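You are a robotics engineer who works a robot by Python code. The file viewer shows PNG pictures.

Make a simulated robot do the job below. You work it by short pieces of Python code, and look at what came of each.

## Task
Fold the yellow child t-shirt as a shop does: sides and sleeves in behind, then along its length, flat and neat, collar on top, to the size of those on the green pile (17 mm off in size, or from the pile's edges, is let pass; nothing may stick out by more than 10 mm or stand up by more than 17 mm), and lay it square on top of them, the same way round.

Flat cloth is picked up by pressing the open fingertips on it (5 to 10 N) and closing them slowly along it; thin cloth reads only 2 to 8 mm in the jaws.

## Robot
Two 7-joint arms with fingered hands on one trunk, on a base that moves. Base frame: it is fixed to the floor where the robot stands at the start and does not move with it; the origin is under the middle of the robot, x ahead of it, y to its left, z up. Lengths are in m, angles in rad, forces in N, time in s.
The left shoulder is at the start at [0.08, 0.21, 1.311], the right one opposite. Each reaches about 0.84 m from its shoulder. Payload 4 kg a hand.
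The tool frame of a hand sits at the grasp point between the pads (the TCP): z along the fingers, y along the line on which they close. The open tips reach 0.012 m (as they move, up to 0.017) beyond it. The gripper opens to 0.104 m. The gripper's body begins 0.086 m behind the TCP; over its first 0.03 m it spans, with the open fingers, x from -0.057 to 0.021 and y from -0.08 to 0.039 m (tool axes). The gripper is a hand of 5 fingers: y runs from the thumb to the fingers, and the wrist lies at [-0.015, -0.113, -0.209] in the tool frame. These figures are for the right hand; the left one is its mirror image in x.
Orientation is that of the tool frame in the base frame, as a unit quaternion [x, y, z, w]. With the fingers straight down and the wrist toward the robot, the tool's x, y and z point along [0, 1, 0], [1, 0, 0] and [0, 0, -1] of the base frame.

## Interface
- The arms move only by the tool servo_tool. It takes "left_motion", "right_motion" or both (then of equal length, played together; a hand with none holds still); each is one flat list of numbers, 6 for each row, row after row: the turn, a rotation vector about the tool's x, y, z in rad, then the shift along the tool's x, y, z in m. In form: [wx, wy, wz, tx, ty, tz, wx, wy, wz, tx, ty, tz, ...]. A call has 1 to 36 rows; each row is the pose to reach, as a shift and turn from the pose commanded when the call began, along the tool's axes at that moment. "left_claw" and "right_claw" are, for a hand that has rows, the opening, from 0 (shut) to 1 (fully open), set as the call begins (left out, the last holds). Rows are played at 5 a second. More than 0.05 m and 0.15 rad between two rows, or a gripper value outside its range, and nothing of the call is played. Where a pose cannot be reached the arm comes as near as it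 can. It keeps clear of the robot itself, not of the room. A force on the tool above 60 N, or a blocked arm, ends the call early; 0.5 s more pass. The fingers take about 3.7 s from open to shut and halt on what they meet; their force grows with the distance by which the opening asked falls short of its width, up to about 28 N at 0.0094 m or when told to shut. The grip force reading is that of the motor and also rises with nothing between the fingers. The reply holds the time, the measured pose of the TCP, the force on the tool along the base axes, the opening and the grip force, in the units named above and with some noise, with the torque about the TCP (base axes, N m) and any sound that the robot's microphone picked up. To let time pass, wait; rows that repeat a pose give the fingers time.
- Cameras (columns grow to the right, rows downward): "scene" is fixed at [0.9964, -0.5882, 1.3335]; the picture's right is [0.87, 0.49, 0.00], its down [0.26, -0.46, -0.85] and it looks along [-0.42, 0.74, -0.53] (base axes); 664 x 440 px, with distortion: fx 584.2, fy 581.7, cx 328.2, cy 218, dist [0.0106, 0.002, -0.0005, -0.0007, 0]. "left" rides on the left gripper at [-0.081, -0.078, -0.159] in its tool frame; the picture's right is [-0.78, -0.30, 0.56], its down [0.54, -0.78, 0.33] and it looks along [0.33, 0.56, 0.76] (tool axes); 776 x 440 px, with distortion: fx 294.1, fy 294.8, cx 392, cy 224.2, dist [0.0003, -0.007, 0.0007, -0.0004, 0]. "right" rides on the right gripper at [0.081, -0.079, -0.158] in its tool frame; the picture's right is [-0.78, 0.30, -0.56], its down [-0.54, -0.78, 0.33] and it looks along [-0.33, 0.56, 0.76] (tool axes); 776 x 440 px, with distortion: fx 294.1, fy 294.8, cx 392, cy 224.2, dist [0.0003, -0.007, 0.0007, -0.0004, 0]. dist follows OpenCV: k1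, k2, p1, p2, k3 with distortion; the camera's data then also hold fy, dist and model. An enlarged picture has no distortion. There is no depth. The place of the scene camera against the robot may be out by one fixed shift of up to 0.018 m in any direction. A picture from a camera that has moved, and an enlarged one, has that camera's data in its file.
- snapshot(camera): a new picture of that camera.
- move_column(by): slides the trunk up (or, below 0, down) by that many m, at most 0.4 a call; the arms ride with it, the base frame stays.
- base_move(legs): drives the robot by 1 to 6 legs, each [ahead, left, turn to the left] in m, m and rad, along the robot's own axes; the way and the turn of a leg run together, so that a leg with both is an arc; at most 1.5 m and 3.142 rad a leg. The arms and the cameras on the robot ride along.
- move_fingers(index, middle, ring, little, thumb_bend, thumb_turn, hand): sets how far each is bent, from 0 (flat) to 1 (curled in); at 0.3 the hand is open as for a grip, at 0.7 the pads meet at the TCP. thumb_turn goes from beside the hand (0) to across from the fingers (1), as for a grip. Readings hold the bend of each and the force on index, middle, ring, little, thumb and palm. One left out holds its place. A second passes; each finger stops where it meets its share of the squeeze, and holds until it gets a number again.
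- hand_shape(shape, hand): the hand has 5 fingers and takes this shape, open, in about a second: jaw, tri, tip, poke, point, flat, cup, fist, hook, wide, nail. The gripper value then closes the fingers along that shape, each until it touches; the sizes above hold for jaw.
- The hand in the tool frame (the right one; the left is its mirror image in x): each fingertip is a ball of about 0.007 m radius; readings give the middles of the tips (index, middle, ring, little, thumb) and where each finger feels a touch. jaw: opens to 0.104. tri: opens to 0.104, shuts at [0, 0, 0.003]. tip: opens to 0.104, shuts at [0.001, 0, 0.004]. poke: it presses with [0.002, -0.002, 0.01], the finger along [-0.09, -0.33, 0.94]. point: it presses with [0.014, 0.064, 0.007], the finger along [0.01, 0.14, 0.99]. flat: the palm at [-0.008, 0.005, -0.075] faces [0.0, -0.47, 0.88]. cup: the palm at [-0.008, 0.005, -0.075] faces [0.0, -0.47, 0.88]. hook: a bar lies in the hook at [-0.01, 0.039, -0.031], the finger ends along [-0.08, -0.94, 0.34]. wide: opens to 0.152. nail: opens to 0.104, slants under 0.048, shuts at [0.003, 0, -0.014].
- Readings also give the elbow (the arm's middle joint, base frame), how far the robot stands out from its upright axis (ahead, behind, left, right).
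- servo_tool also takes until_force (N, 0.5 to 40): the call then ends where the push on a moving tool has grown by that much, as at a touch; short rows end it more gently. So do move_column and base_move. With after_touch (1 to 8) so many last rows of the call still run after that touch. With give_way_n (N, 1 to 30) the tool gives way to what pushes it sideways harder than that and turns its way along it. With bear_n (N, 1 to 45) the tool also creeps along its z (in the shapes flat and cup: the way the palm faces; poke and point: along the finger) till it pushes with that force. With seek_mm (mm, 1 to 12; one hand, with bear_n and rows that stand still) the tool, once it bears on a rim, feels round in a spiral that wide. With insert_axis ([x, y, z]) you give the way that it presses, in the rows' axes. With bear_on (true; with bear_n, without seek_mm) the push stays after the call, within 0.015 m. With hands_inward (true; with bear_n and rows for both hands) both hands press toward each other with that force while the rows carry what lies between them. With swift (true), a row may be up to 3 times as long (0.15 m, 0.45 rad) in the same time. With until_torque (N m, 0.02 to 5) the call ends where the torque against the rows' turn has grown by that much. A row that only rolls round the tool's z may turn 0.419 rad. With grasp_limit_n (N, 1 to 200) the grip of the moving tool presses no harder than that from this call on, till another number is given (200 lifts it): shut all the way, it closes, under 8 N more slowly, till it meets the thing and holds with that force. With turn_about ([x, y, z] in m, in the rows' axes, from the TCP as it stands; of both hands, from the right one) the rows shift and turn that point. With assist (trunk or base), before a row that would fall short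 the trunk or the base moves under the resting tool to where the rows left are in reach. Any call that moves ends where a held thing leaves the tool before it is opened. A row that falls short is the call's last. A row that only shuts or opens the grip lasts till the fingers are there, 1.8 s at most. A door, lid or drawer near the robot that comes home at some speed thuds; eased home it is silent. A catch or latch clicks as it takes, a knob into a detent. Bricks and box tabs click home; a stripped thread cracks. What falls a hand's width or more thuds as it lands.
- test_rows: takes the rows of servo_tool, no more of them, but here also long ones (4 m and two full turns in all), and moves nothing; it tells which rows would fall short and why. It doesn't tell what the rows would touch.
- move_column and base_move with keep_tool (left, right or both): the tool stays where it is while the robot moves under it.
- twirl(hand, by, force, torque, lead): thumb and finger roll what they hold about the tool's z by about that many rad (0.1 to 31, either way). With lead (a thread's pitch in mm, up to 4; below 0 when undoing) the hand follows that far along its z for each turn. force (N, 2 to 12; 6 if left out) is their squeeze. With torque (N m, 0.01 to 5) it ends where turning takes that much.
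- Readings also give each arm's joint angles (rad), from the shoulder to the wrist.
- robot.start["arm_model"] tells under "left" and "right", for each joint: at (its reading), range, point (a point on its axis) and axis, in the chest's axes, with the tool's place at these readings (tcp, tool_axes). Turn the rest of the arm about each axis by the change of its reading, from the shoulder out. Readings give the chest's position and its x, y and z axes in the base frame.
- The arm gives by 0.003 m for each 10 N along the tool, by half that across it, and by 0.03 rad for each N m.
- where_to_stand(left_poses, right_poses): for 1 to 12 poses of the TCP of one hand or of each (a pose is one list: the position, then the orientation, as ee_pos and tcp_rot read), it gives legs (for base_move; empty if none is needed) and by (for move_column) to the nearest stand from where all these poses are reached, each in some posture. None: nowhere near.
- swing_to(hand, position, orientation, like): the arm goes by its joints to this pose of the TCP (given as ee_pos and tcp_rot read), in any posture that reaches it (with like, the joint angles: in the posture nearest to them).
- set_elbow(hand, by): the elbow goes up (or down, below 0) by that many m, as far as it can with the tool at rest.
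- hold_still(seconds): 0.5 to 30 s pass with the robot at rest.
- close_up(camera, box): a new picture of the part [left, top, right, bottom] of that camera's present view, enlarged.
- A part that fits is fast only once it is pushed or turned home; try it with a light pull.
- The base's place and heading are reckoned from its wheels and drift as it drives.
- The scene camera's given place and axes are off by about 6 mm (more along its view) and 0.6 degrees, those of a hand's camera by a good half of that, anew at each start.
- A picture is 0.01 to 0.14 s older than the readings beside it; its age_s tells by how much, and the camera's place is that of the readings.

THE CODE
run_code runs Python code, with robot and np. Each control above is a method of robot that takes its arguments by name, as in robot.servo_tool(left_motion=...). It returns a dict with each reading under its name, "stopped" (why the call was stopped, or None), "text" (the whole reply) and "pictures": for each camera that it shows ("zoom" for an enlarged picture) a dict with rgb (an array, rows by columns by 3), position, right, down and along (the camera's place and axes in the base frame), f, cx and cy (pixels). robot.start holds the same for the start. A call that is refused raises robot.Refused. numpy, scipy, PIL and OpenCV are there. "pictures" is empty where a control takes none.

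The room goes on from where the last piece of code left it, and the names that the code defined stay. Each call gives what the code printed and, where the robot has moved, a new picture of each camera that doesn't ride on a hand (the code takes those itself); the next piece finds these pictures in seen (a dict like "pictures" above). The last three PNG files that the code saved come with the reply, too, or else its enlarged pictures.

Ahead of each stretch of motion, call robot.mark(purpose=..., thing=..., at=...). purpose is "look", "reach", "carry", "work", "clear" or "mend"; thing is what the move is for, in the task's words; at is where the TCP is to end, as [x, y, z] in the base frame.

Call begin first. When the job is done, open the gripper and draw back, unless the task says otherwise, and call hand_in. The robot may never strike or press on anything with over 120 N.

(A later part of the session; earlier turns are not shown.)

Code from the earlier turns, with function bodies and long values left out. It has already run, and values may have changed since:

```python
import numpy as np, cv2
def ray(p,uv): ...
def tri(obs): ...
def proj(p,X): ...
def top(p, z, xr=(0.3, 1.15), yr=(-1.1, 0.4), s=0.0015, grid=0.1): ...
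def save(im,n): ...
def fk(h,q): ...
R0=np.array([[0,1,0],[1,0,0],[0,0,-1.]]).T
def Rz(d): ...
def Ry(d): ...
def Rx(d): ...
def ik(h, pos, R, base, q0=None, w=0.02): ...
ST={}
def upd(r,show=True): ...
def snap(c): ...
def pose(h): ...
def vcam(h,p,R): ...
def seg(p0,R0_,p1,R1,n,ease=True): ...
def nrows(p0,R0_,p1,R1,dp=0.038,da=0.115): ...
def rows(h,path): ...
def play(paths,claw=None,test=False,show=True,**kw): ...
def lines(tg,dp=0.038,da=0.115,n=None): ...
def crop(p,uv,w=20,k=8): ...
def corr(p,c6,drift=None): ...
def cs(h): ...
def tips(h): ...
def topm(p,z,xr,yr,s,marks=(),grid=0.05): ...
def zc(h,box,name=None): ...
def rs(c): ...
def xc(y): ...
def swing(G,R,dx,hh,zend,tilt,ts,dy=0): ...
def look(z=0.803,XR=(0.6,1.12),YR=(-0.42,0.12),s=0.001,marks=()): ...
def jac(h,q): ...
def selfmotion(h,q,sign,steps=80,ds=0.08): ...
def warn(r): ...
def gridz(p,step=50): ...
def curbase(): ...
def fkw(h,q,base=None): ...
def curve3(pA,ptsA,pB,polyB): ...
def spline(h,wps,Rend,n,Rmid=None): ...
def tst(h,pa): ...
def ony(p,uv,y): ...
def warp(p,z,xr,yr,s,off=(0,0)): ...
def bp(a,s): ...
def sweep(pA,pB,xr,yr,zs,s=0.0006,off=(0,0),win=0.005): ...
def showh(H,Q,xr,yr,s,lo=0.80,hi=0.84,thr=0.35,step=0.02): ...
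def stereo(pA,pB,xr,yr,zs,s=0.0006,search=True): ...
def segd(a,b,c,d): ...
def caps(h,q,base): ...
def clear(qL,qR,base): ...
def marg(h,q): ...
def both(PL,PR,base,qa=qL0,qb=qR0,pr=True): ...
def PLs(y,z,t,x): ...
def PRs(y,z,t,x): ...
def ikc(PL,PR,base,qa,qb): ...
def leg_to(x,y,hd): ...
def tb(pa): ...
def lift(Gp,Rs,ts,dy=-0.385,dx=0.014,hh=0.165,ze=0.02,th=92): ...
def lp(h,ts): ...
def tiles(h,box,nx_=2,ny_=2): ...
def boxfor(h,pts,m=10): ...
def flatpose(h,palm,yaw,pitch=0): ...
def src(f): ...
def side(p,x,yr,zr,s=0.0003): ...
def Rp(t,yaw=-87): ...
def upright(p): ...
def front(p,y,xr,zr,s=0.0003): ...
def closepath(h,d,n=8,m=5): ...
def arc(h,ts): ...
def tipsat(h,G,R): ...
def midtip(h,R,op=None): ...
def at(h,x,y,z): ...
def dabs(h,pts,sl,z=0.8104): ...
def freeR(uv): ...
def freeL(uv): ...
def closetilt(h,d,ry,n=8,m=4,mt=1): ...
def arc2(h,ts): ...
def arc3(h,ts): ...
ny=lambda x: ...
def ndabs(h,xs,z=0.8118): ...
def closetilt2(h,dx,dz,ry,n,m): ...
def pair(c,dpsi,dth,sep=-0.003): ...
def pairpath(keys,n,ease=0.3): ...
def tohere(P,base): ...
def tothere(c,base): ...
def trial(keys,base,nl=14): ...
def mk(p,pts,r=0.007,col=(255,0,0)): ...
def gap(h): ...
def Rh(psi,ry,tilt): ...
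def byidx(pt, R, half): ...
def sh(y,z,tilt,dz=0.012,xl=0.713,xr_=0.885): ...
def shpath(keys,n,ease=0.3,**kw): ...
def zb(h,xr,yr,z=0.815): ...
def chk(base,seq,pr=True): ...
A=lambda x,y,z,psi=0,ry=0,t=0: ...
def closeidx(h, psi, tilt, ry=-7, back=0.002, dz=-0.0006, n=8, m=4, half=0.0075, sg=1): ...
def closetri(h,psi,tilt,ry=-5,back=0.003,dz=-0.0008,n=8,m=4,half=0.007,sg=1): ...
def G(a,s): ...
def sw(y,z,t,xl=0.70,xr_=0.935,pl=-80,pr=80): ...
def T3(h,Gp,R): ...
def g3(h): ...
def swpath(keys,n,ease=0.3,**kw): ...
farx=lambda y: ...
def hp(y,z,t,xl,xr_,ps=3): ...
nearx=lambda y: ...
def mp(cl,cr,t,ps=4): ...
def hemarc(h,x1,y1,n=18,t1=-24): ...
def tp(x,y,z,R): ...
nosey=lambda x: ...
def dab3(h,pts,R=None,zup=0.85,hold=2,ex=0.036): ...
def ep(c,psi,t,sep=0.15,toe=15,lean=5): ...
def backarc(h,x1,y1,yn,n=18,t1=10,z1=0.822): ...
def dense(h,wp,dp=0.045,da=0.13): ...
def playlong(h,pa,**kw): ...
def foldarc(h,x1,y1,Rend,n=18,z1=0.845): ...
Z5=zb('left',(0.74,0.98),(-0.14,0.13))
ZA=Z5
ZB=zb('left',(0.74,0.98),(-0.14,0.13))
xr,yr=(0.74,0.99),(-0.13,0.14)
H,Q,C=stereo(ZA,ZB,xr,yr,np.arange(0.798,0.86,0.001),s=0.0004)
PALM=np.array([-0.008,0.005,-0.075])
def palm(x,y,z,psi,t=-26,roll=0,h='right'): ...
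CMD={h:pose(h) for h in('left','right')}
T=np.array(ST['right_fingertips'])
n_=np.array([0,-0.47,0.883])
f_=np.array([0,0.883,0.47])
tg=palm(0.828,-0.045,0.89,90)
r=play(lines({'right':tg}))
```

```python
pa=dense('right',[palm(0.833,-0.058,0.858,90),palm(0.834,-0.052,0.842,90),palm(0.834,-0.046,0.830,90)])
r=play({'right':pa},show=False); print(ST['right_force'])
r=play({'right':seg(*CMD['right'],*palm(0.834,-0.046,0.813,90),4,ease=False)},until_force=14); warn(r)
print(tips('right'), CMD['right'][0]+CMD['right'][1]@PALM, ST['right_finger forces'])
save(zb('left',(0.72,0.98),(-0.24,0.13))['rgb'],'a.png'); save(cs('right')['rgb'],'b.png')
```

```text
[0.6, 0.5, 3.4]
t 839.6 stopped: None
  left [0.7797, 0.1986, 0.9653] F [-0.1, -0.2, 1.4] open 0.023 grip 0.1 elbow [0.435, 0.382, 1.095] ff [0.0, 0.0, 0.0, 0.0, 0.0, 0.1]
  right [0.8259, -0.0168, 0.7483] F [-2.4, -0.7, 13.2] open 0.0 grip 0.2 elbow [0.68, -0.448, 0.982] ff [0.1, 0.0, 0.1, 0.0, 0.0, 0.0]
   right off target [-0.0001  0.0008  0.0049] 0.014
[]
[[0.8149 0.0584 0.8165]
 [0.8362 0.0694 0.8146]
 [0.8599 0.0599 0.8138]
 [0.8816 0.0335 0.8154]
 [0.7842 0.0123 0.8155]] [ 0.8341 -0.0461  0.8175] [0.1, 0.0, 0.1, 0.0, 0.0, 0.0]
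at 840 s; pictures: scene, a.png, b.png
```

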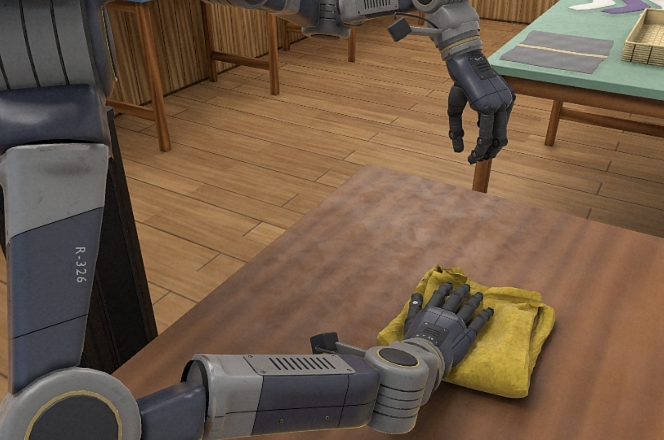

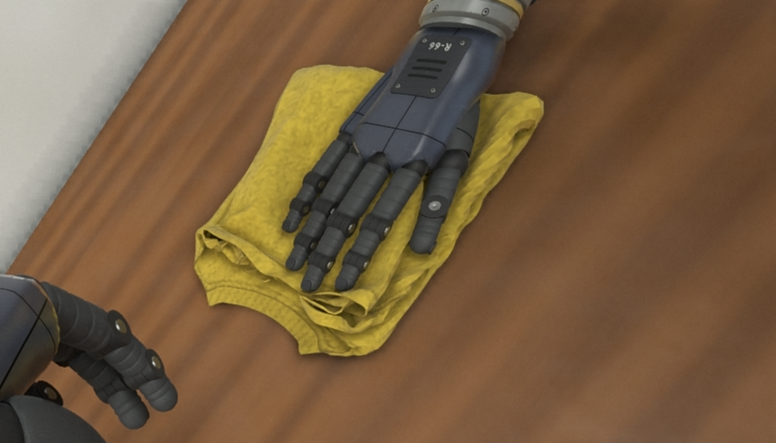

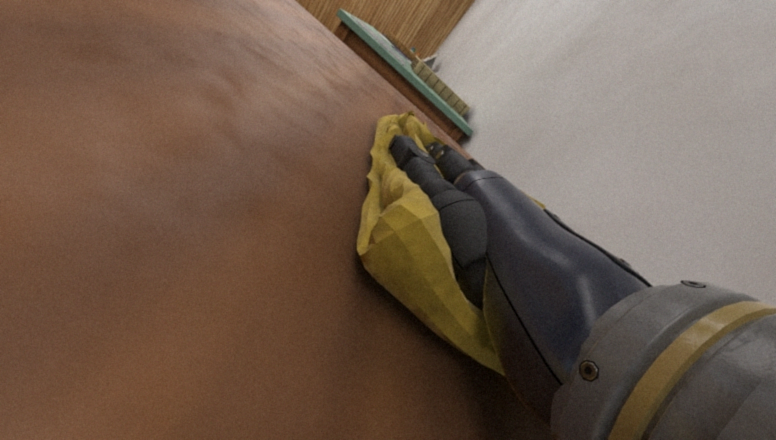

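```python
pa=dense('right',[palm(0.834,-0.046,0.835,90),palm(0.842,-0.05,0.862,90),palm(0.885,-0.056,0.862,90),palm(0.903,-0.052,0.845,90),palm(0.903,-0.046,0.830,90)])
r=play({'right':pa},show=False); print(ST['right_force'])
r=play({'right':seg(*CMD['right'],*palm(0.903,-0.046,0.813,90),4,ease=False)},until_force=14); warn(r)
save(zb('left',(0.72,0.98),(-0.24,0.13))['rgb'],'a.png')
pa=dense('right',[palm(0.903,-0.046,0.835,90),palm(0.903,-0.055,0.865,90),palm(0.91,-0.10,0.89,90),palm(0.92,-0.20,0.90,90)])
r=play({'right':pa},show=False)
ZB=zb('left',(0.74,0.98),(-0.14,0.13)); save(ZB['rgb'],'b.png'); Z8=zb('scene',(0.72,1.0),(-0.15,0.16)); save(cs('right')['rgb'],'c.png')
```

```text
[-1.5, -0.5, 3.5]
t 843.5 stopped: None
  left [0.7798, 0.1989, 0.9652] F [-0.6, 0.4, 2.4] open 0.023 grip 0.0 elbow [0.435, 0.382, 1.096] ff [0.1, 0.0, 0.1, 0.0, 0.0, 0.1]
  right [0.8944, -0.0171, 0.748] F [-0.5, -0.1, 13.4] open 0.0 grip 0.0 elbow [0.716, -0.419, 0.9881] ff [0.1, 0.0, 0.0, 0.0, 0.0, 0.0]
   right off target [-0.0006  0.0005  0.0046] 0.009
[]
at 848 s; pictures: scene, a.png, b.png, c.png
```

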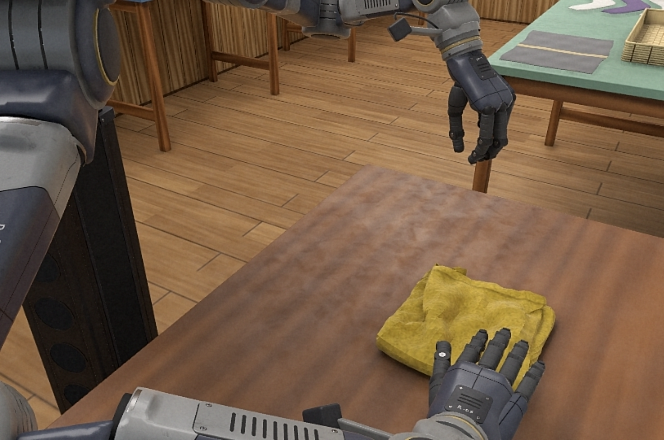

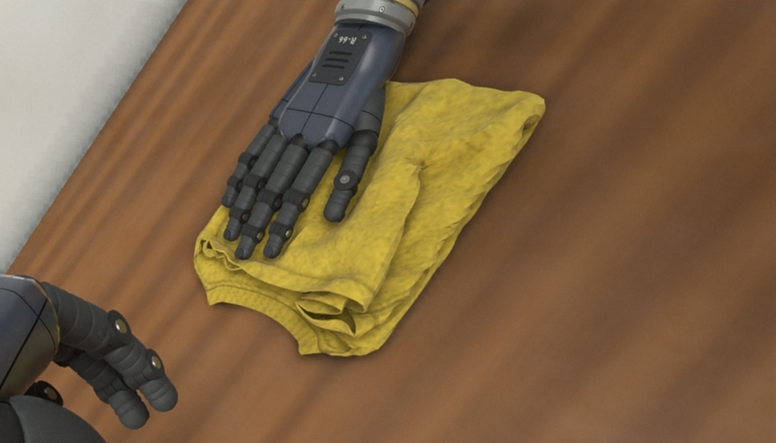

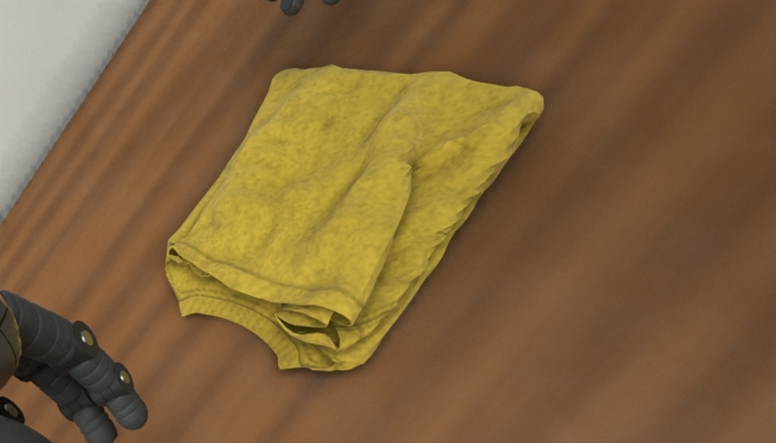

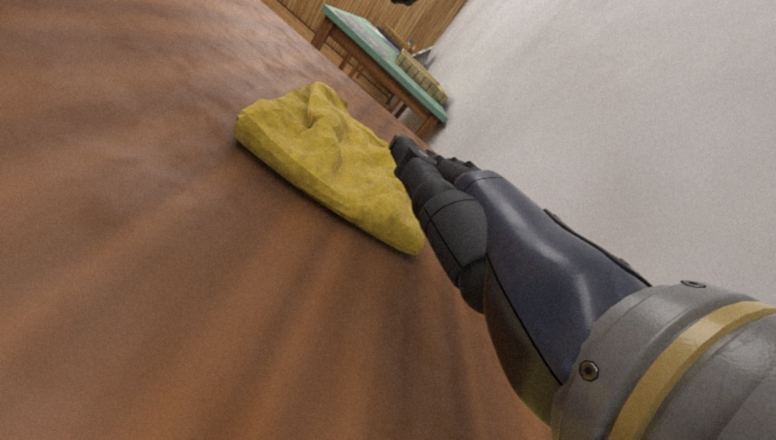

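```python
robot.mark(purpose='look',thing='folded yellow t-shirt',at=[0.74,0.15,0.965])
r=play(lines({'left':(np.array([0.74,0.15,0.965]),Rh(-22,3,0))}),show=False)
ZA=zb('left',(0.74,0.98),(-0.14,0.13))
xr,yr=(0.74,0.99),(-0.13,0.14)
H,Q,C=stereo(ZA,ZB,xr,yr,np.arange(0.790,0.86,0.001),s=0.0004)
save(np.hstack([showh(H,Q,xr,yr,0.0004,hi=0.85),top(ZA,0.815,xr,yr,0.0004,0.02)]),'a.png'); save(top(Z8,0.815,xr,yr,0.0004,0.02),'b.png')
```

```text
offset 0.0 [0.136 0.16  0.209 0.314 0.508 0.593 0.432 0.31  0.271 0.261 0.255] dv 0.21973159961323668
at 849 s; pictures: scene, a.png, b.png
```

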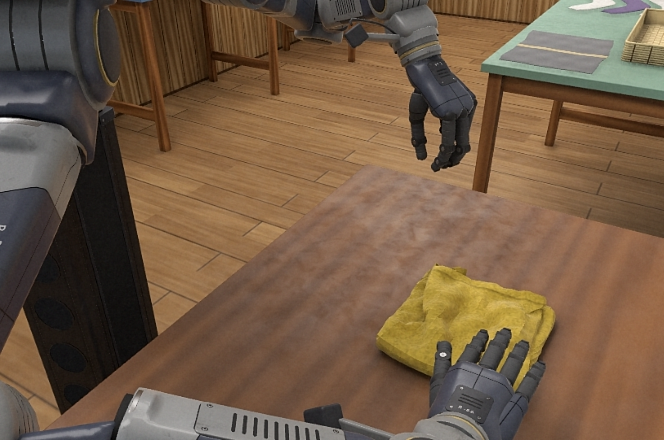

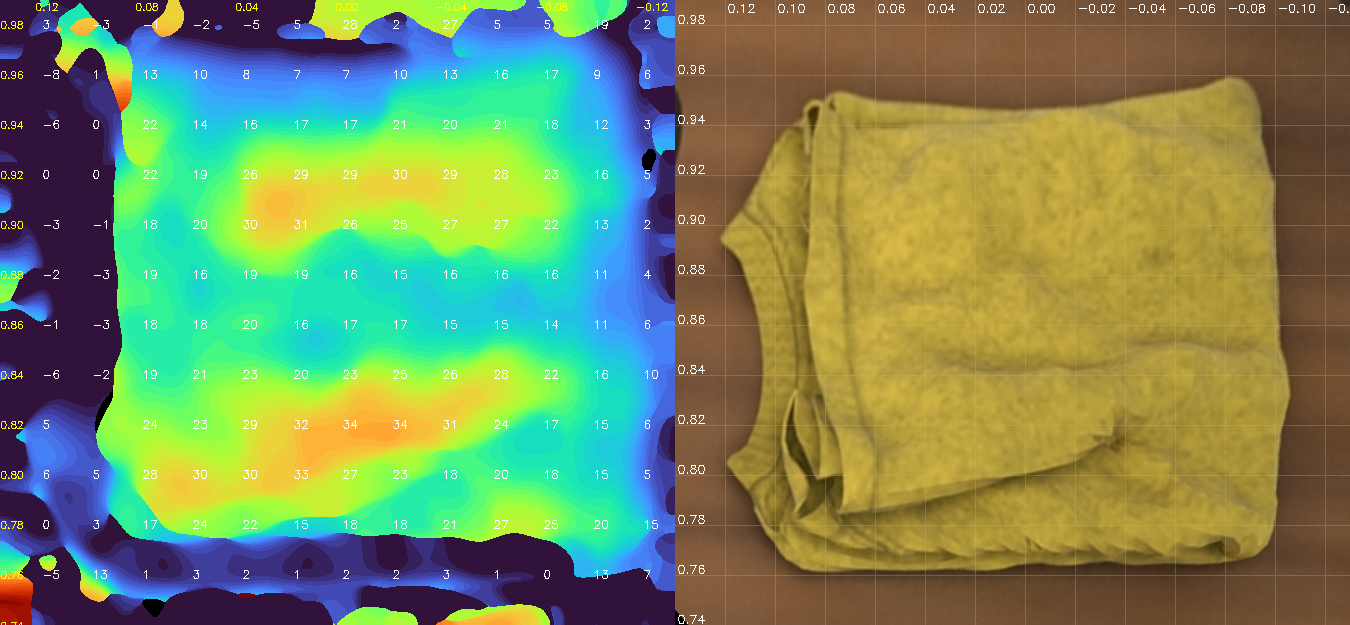

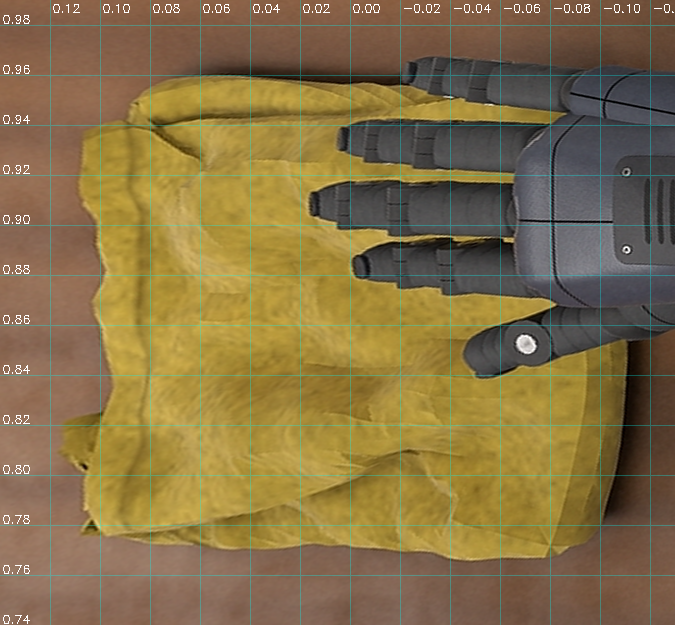

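```python
robot.mark(purpose='work',thing='folded yellow t-shirt, crease flat',at=[0.797,0.065,0.815])
Rd=Rh(90,0,0)
r=play(lines({'right':(np.array([0.917,-0.13,0.885]),Rh(90,-8,0))}),show=False)
r=upd(robot.hand_shape(shape='tri',hand='right'),False); CMD={h:pose(h) for h in('left','right')}
r=play(lines({'right':(np.array([0.917,-0.06,0.872]),Rd)},n=9),claw={'right':0},show=False); print(g3('right'))
pts=[(0.913,-0.052,0.8112,0,0),(0.914,-0.012,0.8112,0,0),(0.905,0.028,0.8115,0,0),(0.83,-0.048,0.8112,0,0),(0.818,-0.012,0.8115,0,0),(0.808,0.024,0.8118,0,0),(0.800,0.060,0.8118,0,0)]
pa=dense('right',dab3('right',pts,R=Rd,hold=2,zup=0.853,ex=0.04)+[(np.array([0.88,-0.03,0.90]),Rd),(np.array([0.97,-0.13,0.91]),Rd)]); print(len(pa))
print(chk(curbase(),[(CMD['left'],tp(0.80,0.06,0.85,Rd))]))
```

```text
[0.0554 0.0585 0.0562]
43
[(np.float64(0.0), np.float64(0.36), np.float64(0.064))]
at 853 s; pictures: scene
```

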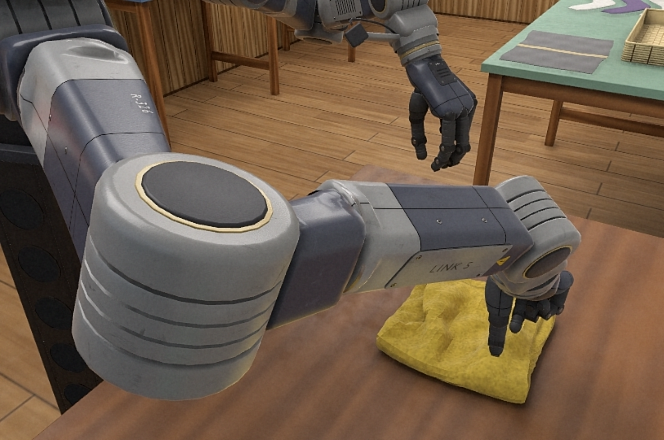

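```python
r=play({'right':pa[:1]},claw={'right':0},show=False); print(g3('right'))
if g3('right')[0]<0.02:
    r=playlong('right',pa[1:]); warn(r)
    ZA=zb('left',(0.74,0.98),(-0.14,0.13)); save(ZA['rgb'],'a.png'); Z7=cs('right'); save(Z7['rgb'],'b.png')
```

```text
[0.0113 0.0117 0.007 ]
[]
at 865 s; pictures: scene, a.png, b.png
```

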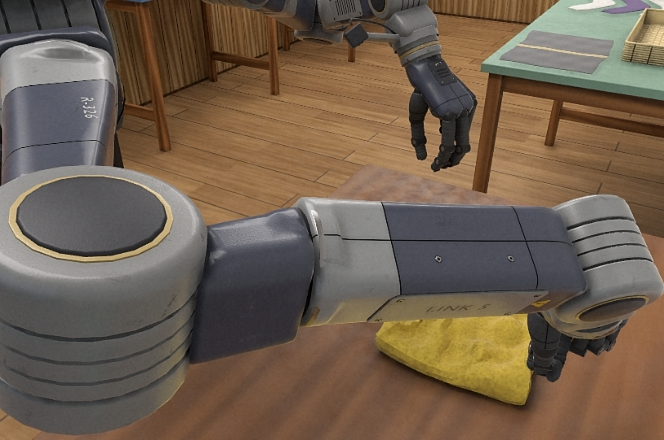

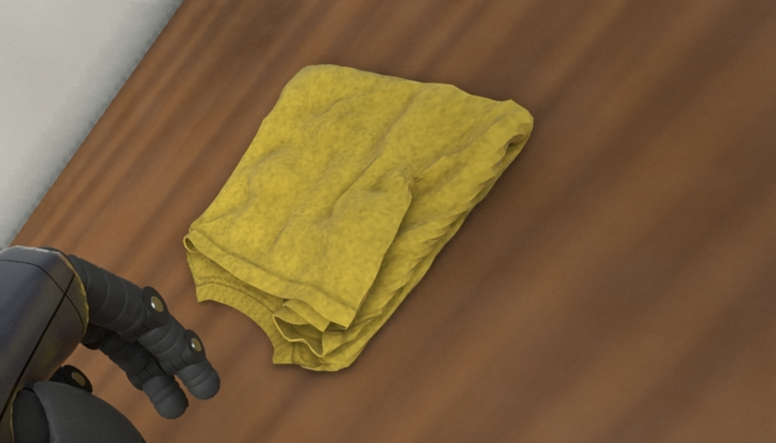

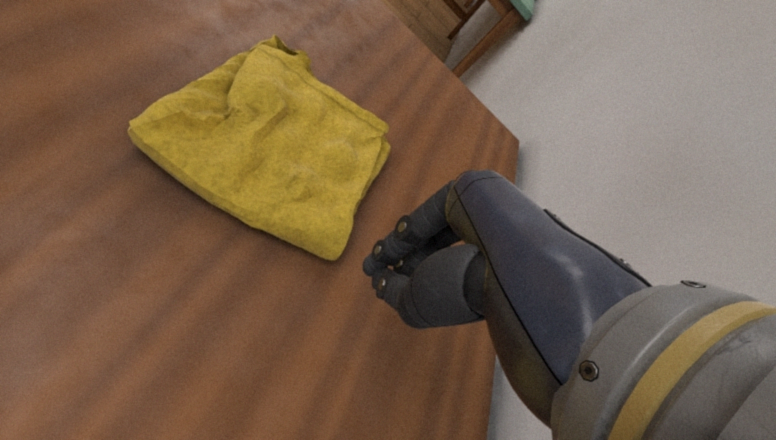

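```python
robot.mark(purpose='look',thing='folded yellow t-shirt',at=[0.775,0.20,0.965])
r=play(lines({'left':(np.array([0.78,0.205,0.965]),Rh(-15,3,0))}),show=False)
ZB=zb('left',(0.74,0.98),(-0.14,0.13))
xr,yr=(0.74,0.99),(-0.13,0.14)
H,Q,C=stereo(ZA,ZB,xr,yr,np.arange(0.790,0.86,0.001),s=0.0004)
save(np.hstack([showh(H,Q,xr,yr,0.0004,hi=0.85),top(ZB,0.815,xr,yr,0.0004,0.02)]),'a.png'); save(zb('left',(0.76,0.96),(0.03,0.13))['rgb'],'b.png')
Z7=zc('right',[110,20,410,280]); save(top(Z7,0.815,xr,yr,0.0004,0.02),'c.png')
```

```text
offset 0.001 [0.134 0.158 0.195 0.242 0.35  0.561 0.569 0.373 0.276 0.243 0.231] dv 0.21282176332022817
at 866 s; pictures: scene, a.png, b.png, c.png
```

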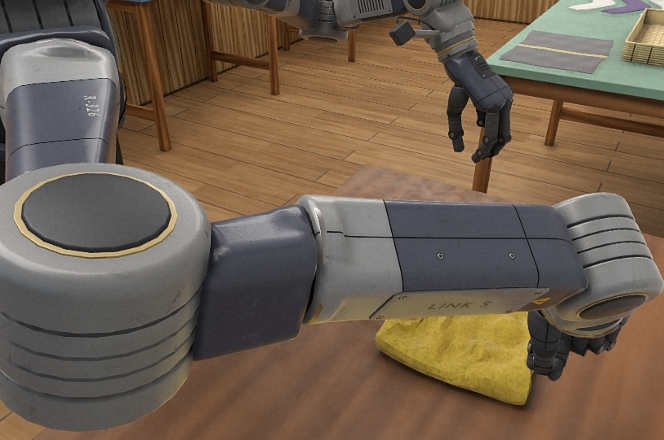

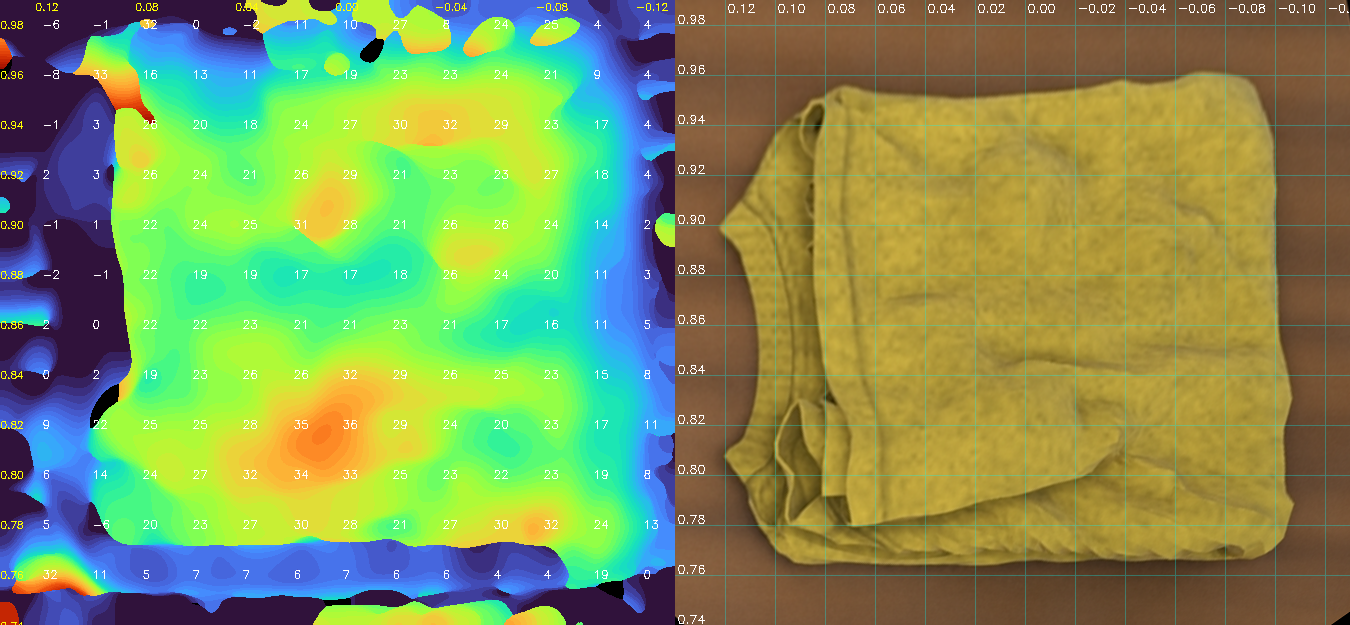

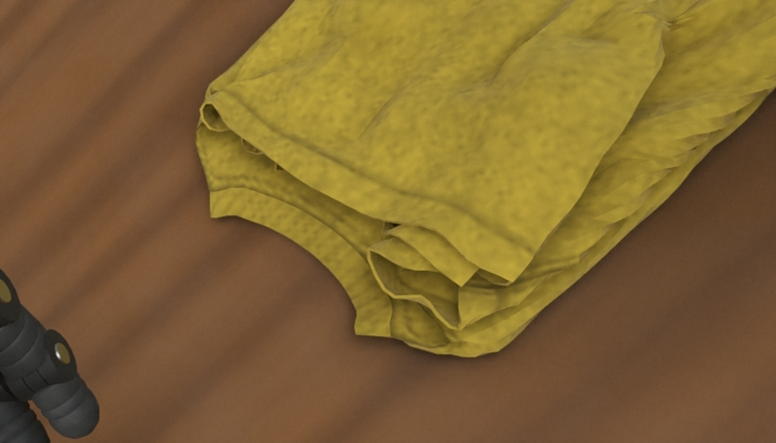

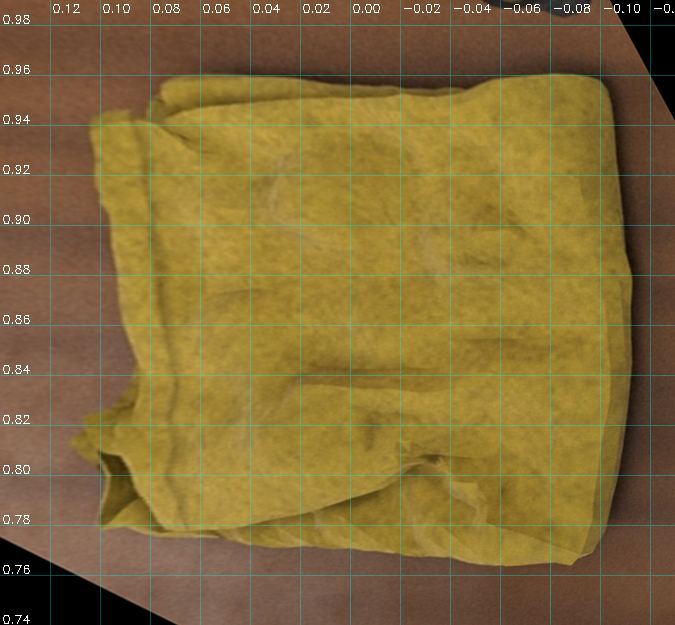

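```python
qa=np.array(ST['left_joint angles']); qb=np.array(ST['right_joint angles'])
def seqpick(sep,toe,lean):
    return [ep((0.863,0.08,0.95),60,0,0.3,toe,lean),ep((0.863,0.09,0.86),90,0,sep,toe,lean),ep((0.863,0.09,0.815),90,0,sep,toe,lean),ep((0.863,0.06,0.815),90,0,sep,toe,lean),ep((0.863,0.01,0.93),90,0,sep,toe,lean),ep((0.863,-0.08,1.02),90,-5,sep,toe,lean),ep((0.863,-0.10,1.08),90,-10,sep,toe,lean)]
for base in((0.419,-0.12,15.9,1.21),(0.42,-0.2,30,1.21),(0.42,-0.24,40,1.21),(0.42,-0.28,48,1.21),(0.42,-0.32,55,1.21),(0.42,-0.26,55,1.21)):
    for sep,toe,lean in((0.138,15,8),(0.138,8,11)):
        print(base,sep,toe,lean,[tuple(float(v) for v in o) for o in chk(base,seqpick(sep,toe,lean))][1:])
```

```text
(0.419, -0.12, 15.9, 1.21) 0.138 15 8 [(0.0, 0.18, 0.019), (0.0, 0.27, 0.019), (0.0, 0.23, 0.019), (0.0, 0.22, 0.019), (0.0, 0.15, 0.019), (0.0, 0.17, 0.001)]
(0.419, -0.12, 15.9, 1.21) 0.138 8 11 [(0.0, 0.13, 0.014), (0.0, 0.01, 0.014), (0.0, 0.01, 0.014), (0.0, 0.01, 0.014), (0.0, 0.04, 0.014), (0.0, 0.01, 0.014)]
(0.42, -0.2, 30, 1.21) 0.138 15 8 [(0.0, 0.25, 0.019), (0.0, 0.48, 0.019), (0.0, 0.43, 0.02), (0.0, 0.33, 0.019), (0.0, 0.21, 0.019), (0.0, 0.2, 0.014)]
(0.42, -0.2, 30, 1.21) 0.138 8 11 [(0.0, 0.2, 0.014), (0.0, 0.45, 0.014), (0.0, 0.41, 0.014), (0.0, 0.33, 0.014), (0.0, 0.19, 0.014), (0.0, 0.18, 0.011)]
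(0.42, -0.24, 40, 1.21) 0.138 15 8 [(0.0, 0.31, 0.02), (0.0, 0.59, 0.02), (0.0, 0.55, 0.02), (0.0, 0.39, 0.019), (0.0, 0.26, 0.019), (0.0, 0.23, 0.012)]
(0.42, -0.24, 40, 1.21) 0.138 8 11 [(0.0, 0.52, 0.014), (0.0, 0.59, 0.014), (0.0, 0.53, 0.014), (0.0, 0.38, 0.014), (0.0, 0.25, 0.014), (0.0, 0.22, 0.008)]
(0.42, -0.28, 48, 1.21) 0.138 15 8 [(0.0, 0.63, 0.02), (0.0, 0.7, 0.02), (0.0, 0.65, 0.02), (0.0, 0.45, 0.019), (0.0, 0.3, 0.019), (0.0, 0.27, 0.016)]
(0.42, -0.28, 48, 1.21) 0.138 8 11 [(0.0, 0.62, 0.014), (0.0, 0.7, 0.014), (0.0, 0.64, 0.014), (0.0, 0.45, 0.014), (0.0, 0.3, 0.014), (0.0, 0.26, 0.012)]
(0.42, -0.32, 55, 1.21) 0.138 15 8 [(0.0, 0.71, 0.02), (0.0, 0.67, 0.019), (0.0, 0.75, 0.02), (0.0, 0.52, 0.02), (0.0, 0.35, 0.019), (0.0, 0.31, 0.019)]
(0.42, -0.32, 55, 1.21) 0.138 8 11 [(0.0, 0.7, 0.014), (0.0, 0.7, 0.014), (0.0, 0.74, 0.014), (0.0, 0.52, 0.014), (0.0, 0.34, 0.014), (0.0, 0.3, 0.014)]
(0.42, -0.26, 55, 1.21) 0.138 15 8 [(0.0, 0.6, 0.02), (0.0, 0.69, 0.02), (0.0, 0.64, 0.02), (0.0, 0.41, 0.02), (0.0, 0.26, 0.019), (0.0, 0.22, -0.02)]
(0.42, -0.26, 55, 1.21) 0.138 8 11 [(0.0, 0.59, 0.014), (0.0, 0.68, 0.014), (0.0, 0.62, 0.014), (0.0, 0.4, 0.014), (0.0, 0.25, 0.014), (0.0, 0.21, -0.024)]
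at 866 s; pictures: none, as the robot has not moved
```

```python
robot.mark(purpose='reach',thing='collar end of the folded yellow t-shirt',at=[0.796,0.09,0.88])
lg=leg_to(0.42,-0.32,55); print(lg)
r=upd(robot.base_move(legs=[lg])); print(ST['robot x, y, heading']); warn(r)
CMD={h:pose(h) for h in('left','right')}
PL,PR=ep((0.863,0.092,0.875),90,0,0.138,15,8)
pa=lines({'left':PL,'right':PR}); print(len(pa['left']),tb(pa))
qa=np.array(ST['left_joint angles']); qb=np.array(ST['right_joint angles'])
print(chk(curbase(),[(a,b) for a,b in zip(pa['left'][::2],pa['right'][::2])]))
save(cs('right')['rgb'],'a.png')
```

```text
[-0.11848768343544903, -0.16774112275074696, 0.6829310885968812]
t 868.4 stopped: None
  left [0.5037, 0.1558, 0.9649] F [-0.7, -0.8, 1.5] open 0.023 grip 0.0 elbow [0.12, 0.075, 1.09] ff [0.0, 0.1, 0.1, 0.0, 0.1, 0.1]
  right [0.8626, 0.0097, 0.9068] F [1.1, 0.6, 0.9] open 0.0 grip 2.0 elbow [0.937, -0.367, 1.176] ff [0.0, 0.0, 0.0, 0.0, 0.0, 0.0]
[0.4195, -0.324, 0.946]
[]
9 every row is in reach
left fingertips at the last pose, as now bent (base frame): [[0.807, 0.107, 0.874], [0.79, 0.112, 0.871], [0.761, 0.092, 0.926], [0.748, 0.095, 0.931], [0.79, 0.075, 0.872]]
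right fingertips at the last pose, as now bent (base frame): [[0.921, 0.092, 0.872], [0.942, 0.095, 0.871], [0.966, 0.092, 0.932], [0.978, 0.094, 0.936], [0.932, 0.089, 0.875]]
[(np.float64(0.0), np.float64(0.54), np.float64(0.308)), (np.float64(0.0), np.float64(0.59), np.float64(0.257)), (np.float64(0.0), np.float64(0.65), np.float64(0.161)), (np.float64(0.0), np.float64(0.55), np.float64(0.075)), (np.float64(0.0), np.float64(0.7), np.float64(0.02))]
at 868 s; pictures: scene, a.png
```

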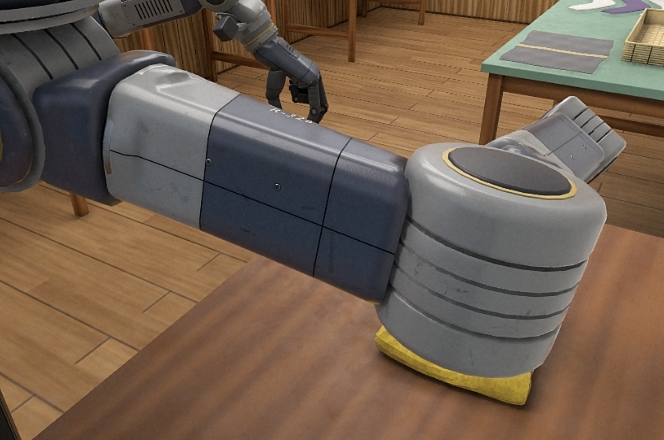

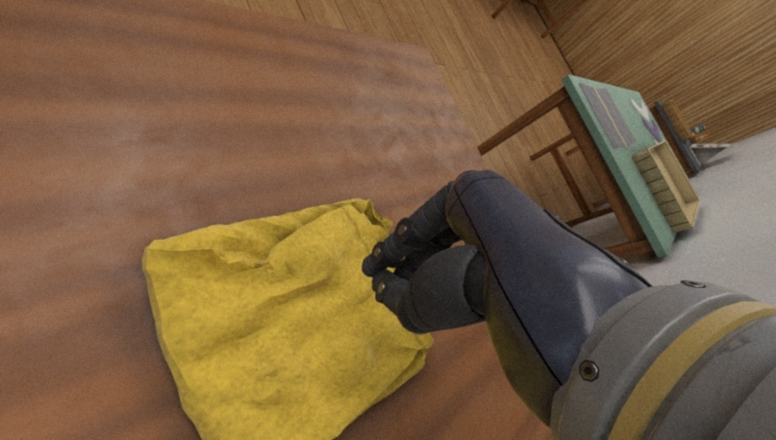

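```python
PL,PR=ep((0.863,0.090,0.868),90,0,0.14,15,8)
pa=lines({'left':PL,'right':PR},n=12)
r=play(pa,claw={'left':0.58,'right':0.58}); warn(r)
GLp,GRp=ep((0.863,0.090,0.8165),90,0,0.14,15,8)
print(T3('left',*GLp),T3('right',*GRp))
Z5=zb('left',(0.75,0.9),(0.0,0.15)); Z6=zb('right',(0.84,0.98),(0.0,0.15))
save(mk(Z5,np.vstack([T3('left',*GLp),T3('right',*GRp)])),'a.png'); save(mk(Z6,np.vstack([T3('left',*GLp),T3('right',*GRp)])),'b.png')
xr,yr=(0.74,0.99),(-0.02,0.16)
m=np.vstack([T3('left',*GLp),T3('right',*GRp)])
save(np.hstack([topm(cs('left'),0.82,xr,yr,0.0004,m,0.02),topm(cs('right'),0.82,xr,yr,0.0004,m,0.02)]),'c.png')
```

```text
t 871.8 stopped: None
  left [0.7925, 0.0909, 0.8684] F [-0.2, -1.2, 1.5] open 0.0589 grip 0.0 elbow [0.432, 0.075, 1.042] ff [0.0, 0.0, 0.0, 0.0, 0.1, 0.0]
  right [0.9333, 0.0896, 0.8678] F [0.6, 0.7, 0.0] open 0.0616 grip 0.0 elbow [0.92, -0.298, 1.143] ff [0.0, 0.0, 0.0, 0.1, 0.0, 0.0]
   left off target [-0.0005  0.0009  0.0004] 0.003
   right off target [ 0.0003 -0.0004 -0.0002] 0.004
[]
[[0.8115 0.1232 0.8148]
 [0.7948 0.1276 0.8126]
 [0.783  0.0534 0.8126]] [[0.9155 0.1242 0.8156]
 [0.9317 0.1292 0.8122]
 [0.9423 0.0536 0.8122]]
at 872 s; pictures: scene, a.png, b.png, c.png
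```

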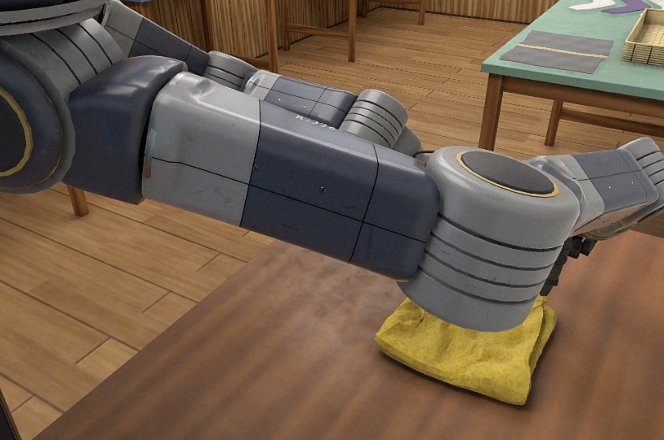

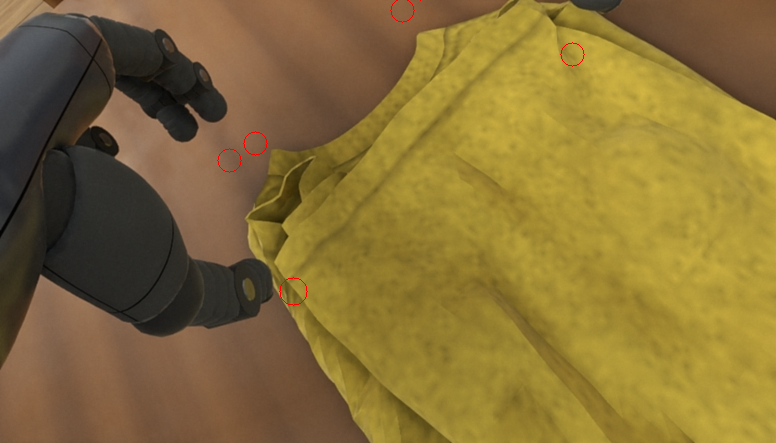

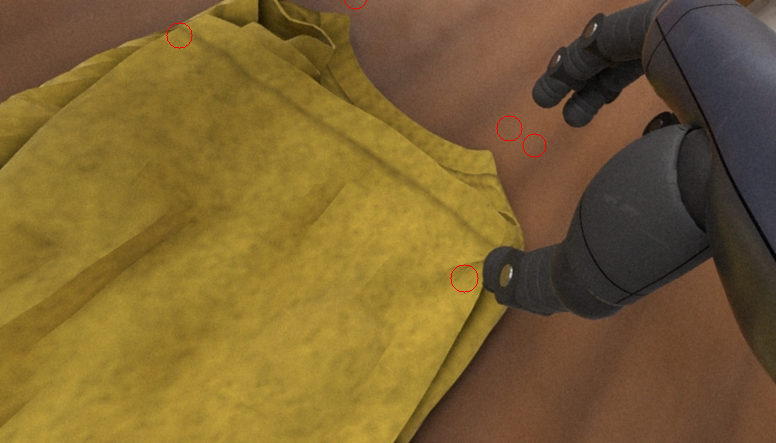

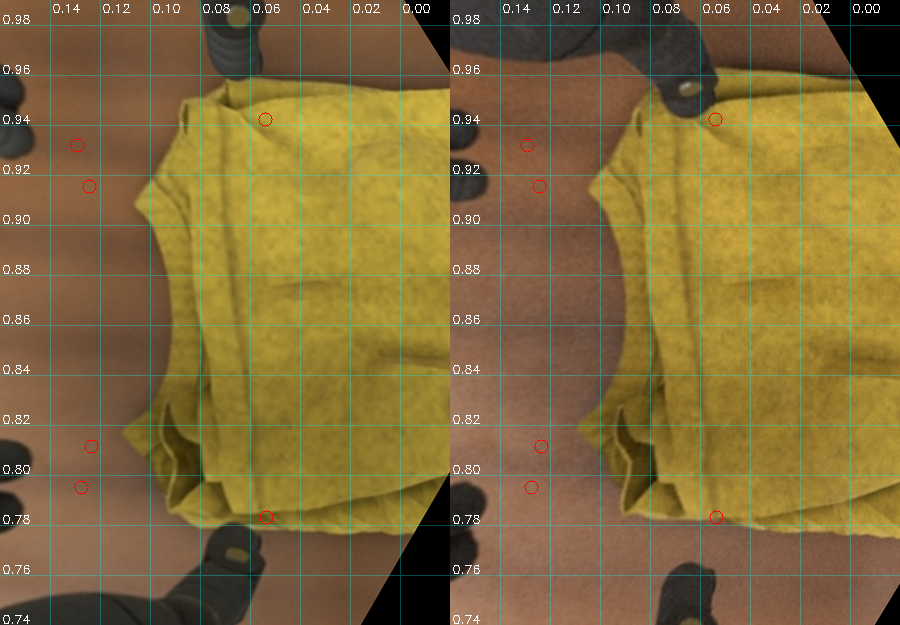

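```python
def Rp(h,psi,t,toe,lean):
    s=1 if h=='left' else -1
    return Rz(psi)@Ry(t)@Rx(-s*lean)@Rz(-s*toe)@R0
RpL,RpR=Rp('left',90,3,15,9),Rp('right',90,3,15,10)
thL,thR=np.array([0.798,0.047,0.8135]),np.array([0.938,0.055,0.8135])
hf=0.042
GL=byidx(thL,RpL,-hf); GR=byidx(thR,RpR,-hf+0.003); print(GL,GR)
pa=lines({'left':(GL+np.array([0,0,0.022]),RpL),'right':(GR+np.array([0,0,0.022]),RpR)},n=4)
print(tb(pa)); qa=np.array(ST['left_joint angles']); qb=np.array(ST['right_joint angles']); print(chk(curbase(),[((GL,RpL),(GR,RpR))]))
print(tb(lines({'left':(GL,RpL),'right':(GR,RpR)},n=4)))
```

```text
[0.8081 0.0878 0.817 ] [0.9288 0.0929 0.8172]
every row is in reach
left fingertips at the last pose, as now bent (base frame): [[0.827, 0.121, 0.836], [0.81, 0.125, 0.833], [0.774, 0.09, 0.889], [0.761, 0.092, 0.894], [0.799, 0.051, 0.836]]
right fingertips at the last pose, as now bent (base frame): [[0.911, 0.126, 0.837], [0.927, 0.131, 0.834], [0.964, 0.095, 0.89], [0.977, 0.096, 0.894], [0.938, 0.056, 0.837]]
[(np.float64(0.0), np.float64(0.57), np.float64(0.011))]
every row is in reach
left fingertips at the last pose, as now bent (base frame): [[0.827, 0.121, 0.814], [0.81, 0.126, 0.811], [0.774, 0.09, 0.867], [0.761, 0.092, 0.872], [0.799, 0.051, 0.814]]
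right fingertips at the last pose, as now bent (base frame): [[0.911, 0.126, 0.815], [0.927, 0.131, 0.812], [0.964, 0.095, 0.868], [0.977, 0.096, 0.872], [0.938, 0.056, 0.815]]
at 872 s; pictures: scene
```

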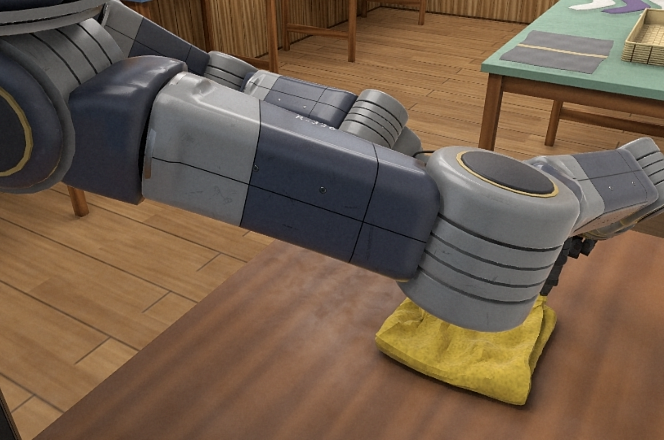

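```python
RpL,RpR=Rp('left',90,5,15,9),Rp('right',90,5,17,10)
GL=byidx(thL,RpL,-0.0415); GR=byidx(thR,RpR,-0.039)
print(chk(curbase(),[((GL,RpL),(GR,RpR))]))
pa={'left':spline('left',[GL+np.array([-0.001,0,0.026]),GL],RpL,7),'right':spline('right',[GR+np.array([0,0,0.026]),GR],RpR,7)}
r=play(pa,claw={'left':0.65,'right':0.60}); warn(r)
print(tips('left')[[0,1,4]],tips('right')[[0,1,4]])
Z5=zb('left',(0.75,0.9),(0.0,0.15)); Z6=zb('right',(0.84,0.98),(0.0,0.15)); save(Z5['rgb'],'a.png'); save(Z6['rgb'],'b.png')
```

```text
[(np.float64(0.0), np.float64(0.51), np.float64(0.013))]
t 873.7 stopped: None
  left [0.8089, 0.0877, 0.8172] F [-0.4, -1.8, 5.7] open 0.0655 grip 0.1 elbow [0.436, 0.061, 1.029] ff [0.0, 0.0, 0.0, 0.0, 0.1, 0.1]
  right [0.9281, 0.0922, 0.817] F [0.5, 1.7, 4.1] open 0.0632 grip 0.0 elbow [0.898, -0.261, 1.117] ff [0.0, 0.1, 0.1, 0.0, 0.0, 0.1]
   left off target [0.0009 0.0003 0.0016] 0.006
   right off target [ 0.0006 -0.0005  0.0009] 0.006
[]
[[0.8293 0.1248 0.8133]
 [0.8113 0.1292 0.8102]
 [0.7986 0.0463 0.8162]] [[0.9098 0.1259 0.813 ]
 [0.9255 0.1308 0.8096]
 [0.9386 0.0546 0.8149]]
at 874 s; pictures: scene, a.png, b.png
```

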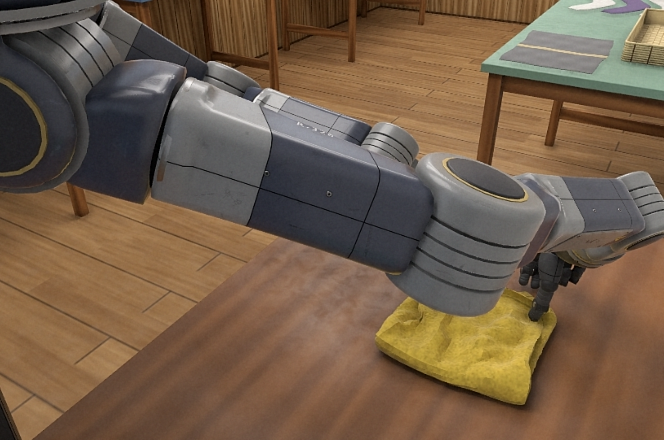

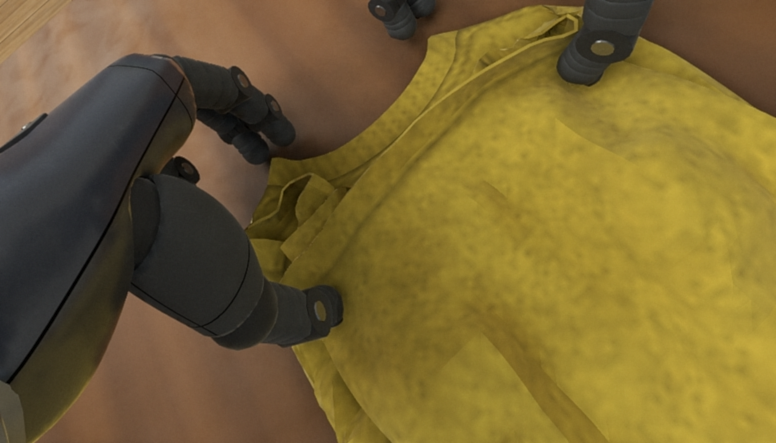

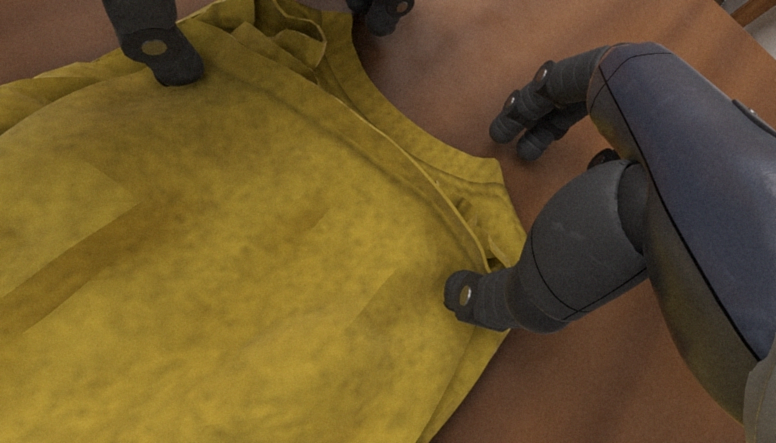

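```python
def scoop(h,toe,lean,zth1,n=15,m=11,zf=0.8088,back=0.004,tmax=13):
    T0=np.array(ST[h+'_fingertips'])[[0,1,4]]; s=1 if h=='right' else -1
    T1=np.array([[0.006*s,0.009,0.004],[-0.011*s,0.010,0.004],[0,-0.009,0.003]])
    th0=tips(h)[4]; out=[]
    for i in range(1,n+1):
        a=min(1,i/m); T=T0+(T1-T0)*a
        th=th0+np.array([0,back*a,0]); th[2]=th0[2]-0.001+(zth1-th0[2]+0.001)*a
        best=min(np.arange(3,tmax+0.1,0.25),key=lambda t:abs((th+Rp(h,90,t,toe,lean)@(T[1]-T[2]))[2]-zf))
        R=Rp(h,90,best,toe,lean); out.append((th-R@T[2],R))
    return out
pa={'left':scoop('left',15,9,0.8135),'right':scoop('right',17,10,0.8125)}
print(tb(pa)); print(chk(curbase(),[(pa['left'][i],pa['right'][i]) for i in(3,7,12)]))
print(np.array([p for p,_ in pa['left']]))
```

```text
every row is in reach
left fingertips at the last pose, as now bent (base frame): [[0.82, 0.096, 0.808], [0.803, 0.1, 0.805], [0.766, 0.065, 0.864], [0.753, 0.068, 0.869], [0.79, 0.018, 0.815]]
right fingertips at the last pose, as now bent (base frame): [[0.916, 0.101, 0.811], [0.932, 0.106, 0.808], [0.971, 0.073, 0.865], [0.984, 0.075, 0.869], [0.946, 0.03, 0.813]]
[(np.float64(0.0), np.float64(0.54), np.float64(0.019)), (np.float64(0.0), np.float64(0.58), np.float64(0.025)), (np.float64(0.0), np.float64(0.6), np.float64(0.03))]
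[[0.8082 0.0851 0.8159]
 [0.8074 0.0825 0.8159]
 [0.8066 0.0799 0.8158]
 [0.8059 0.0773 0.8158]
 [0.8051 0.0748 0.8157]
 [0.8043 0.0722 0.8158]
 [0.8035 0.0696 0.8157]
 [0.8028 0.067  0.8157]
 [0.802  0.0645 0.8157]
 [0.8012 0.0619 0.8156]
 [0.8004 0.0593 0.8156]
 [0.8004 0.0593 0.8156]
 [0.8004 0.0593 0.8156]
 [0.8004 0.0593 0.8156]
 [0.8004 0.0593 0.8156]]
at 874 s; pictures: scene
```

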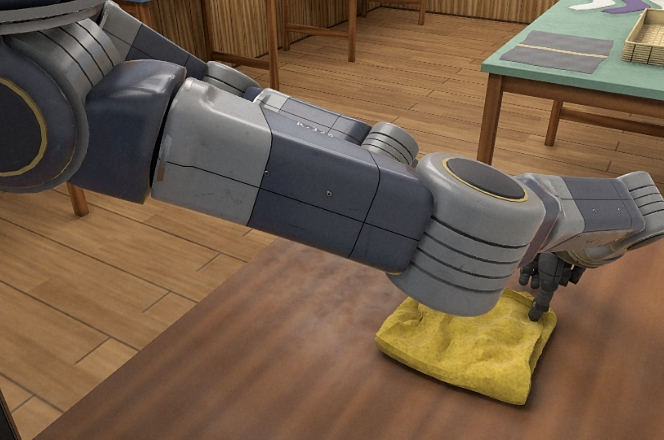

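```python
r=play(pa,claw={'left':0,'right':0},grasp_limit_n=20); warn(r)
print(g3('left'),g3('right')); print(tips('left')[[0,1,4]],tips('right')[[0,1,4]])
Z5=zb('left',(0.75,0.9),(0.0,0.13)); Z6=zb('right',(0.84,0.98),(0.0,0.13)); save(Z5['rgb'],'a.png'); save(Z6['rgb'],'b.png')
```

```text
t 877.2 stopped: None
  left [0.801, 0.0602, 0.8181] F [0.8, 0.1, 7.7] open 0.0016 grip 19.8 elbow [0.432, 0.057, 1.022] ff [0.0, 0.0, 0.0, 0.0, 0.1, 0.1]
  right [0.9353, 0.0687, 0.8168] F [-2.3, 3.1, 5.2] open 0.0 grip 20.1 elbow [0.907, -0.283, 1.118] ff [0.0, 0.0, 0.1, 0.1, 0.0, 0.0]
   left off target [0.0006 0.0009 0.0025] 0.004
   right off target [-0.0012  0.0012  0.0017] 0.009
[]
[0.023  0.0219 0.0214] [0.0151 0.0163 0.0124]
[[0.8107 0.0631 0.8151]
 [0.7975 0.0657 0.8133]
 [0.7979 0.0441 0.8171]] [[0.9247 0.0641 0.8153]
 [0.9417 0.0721 0.8109]
 [0.9377 0.0566 0.8141]]
at 880 s; pictures: scene, a.png, b.png
```

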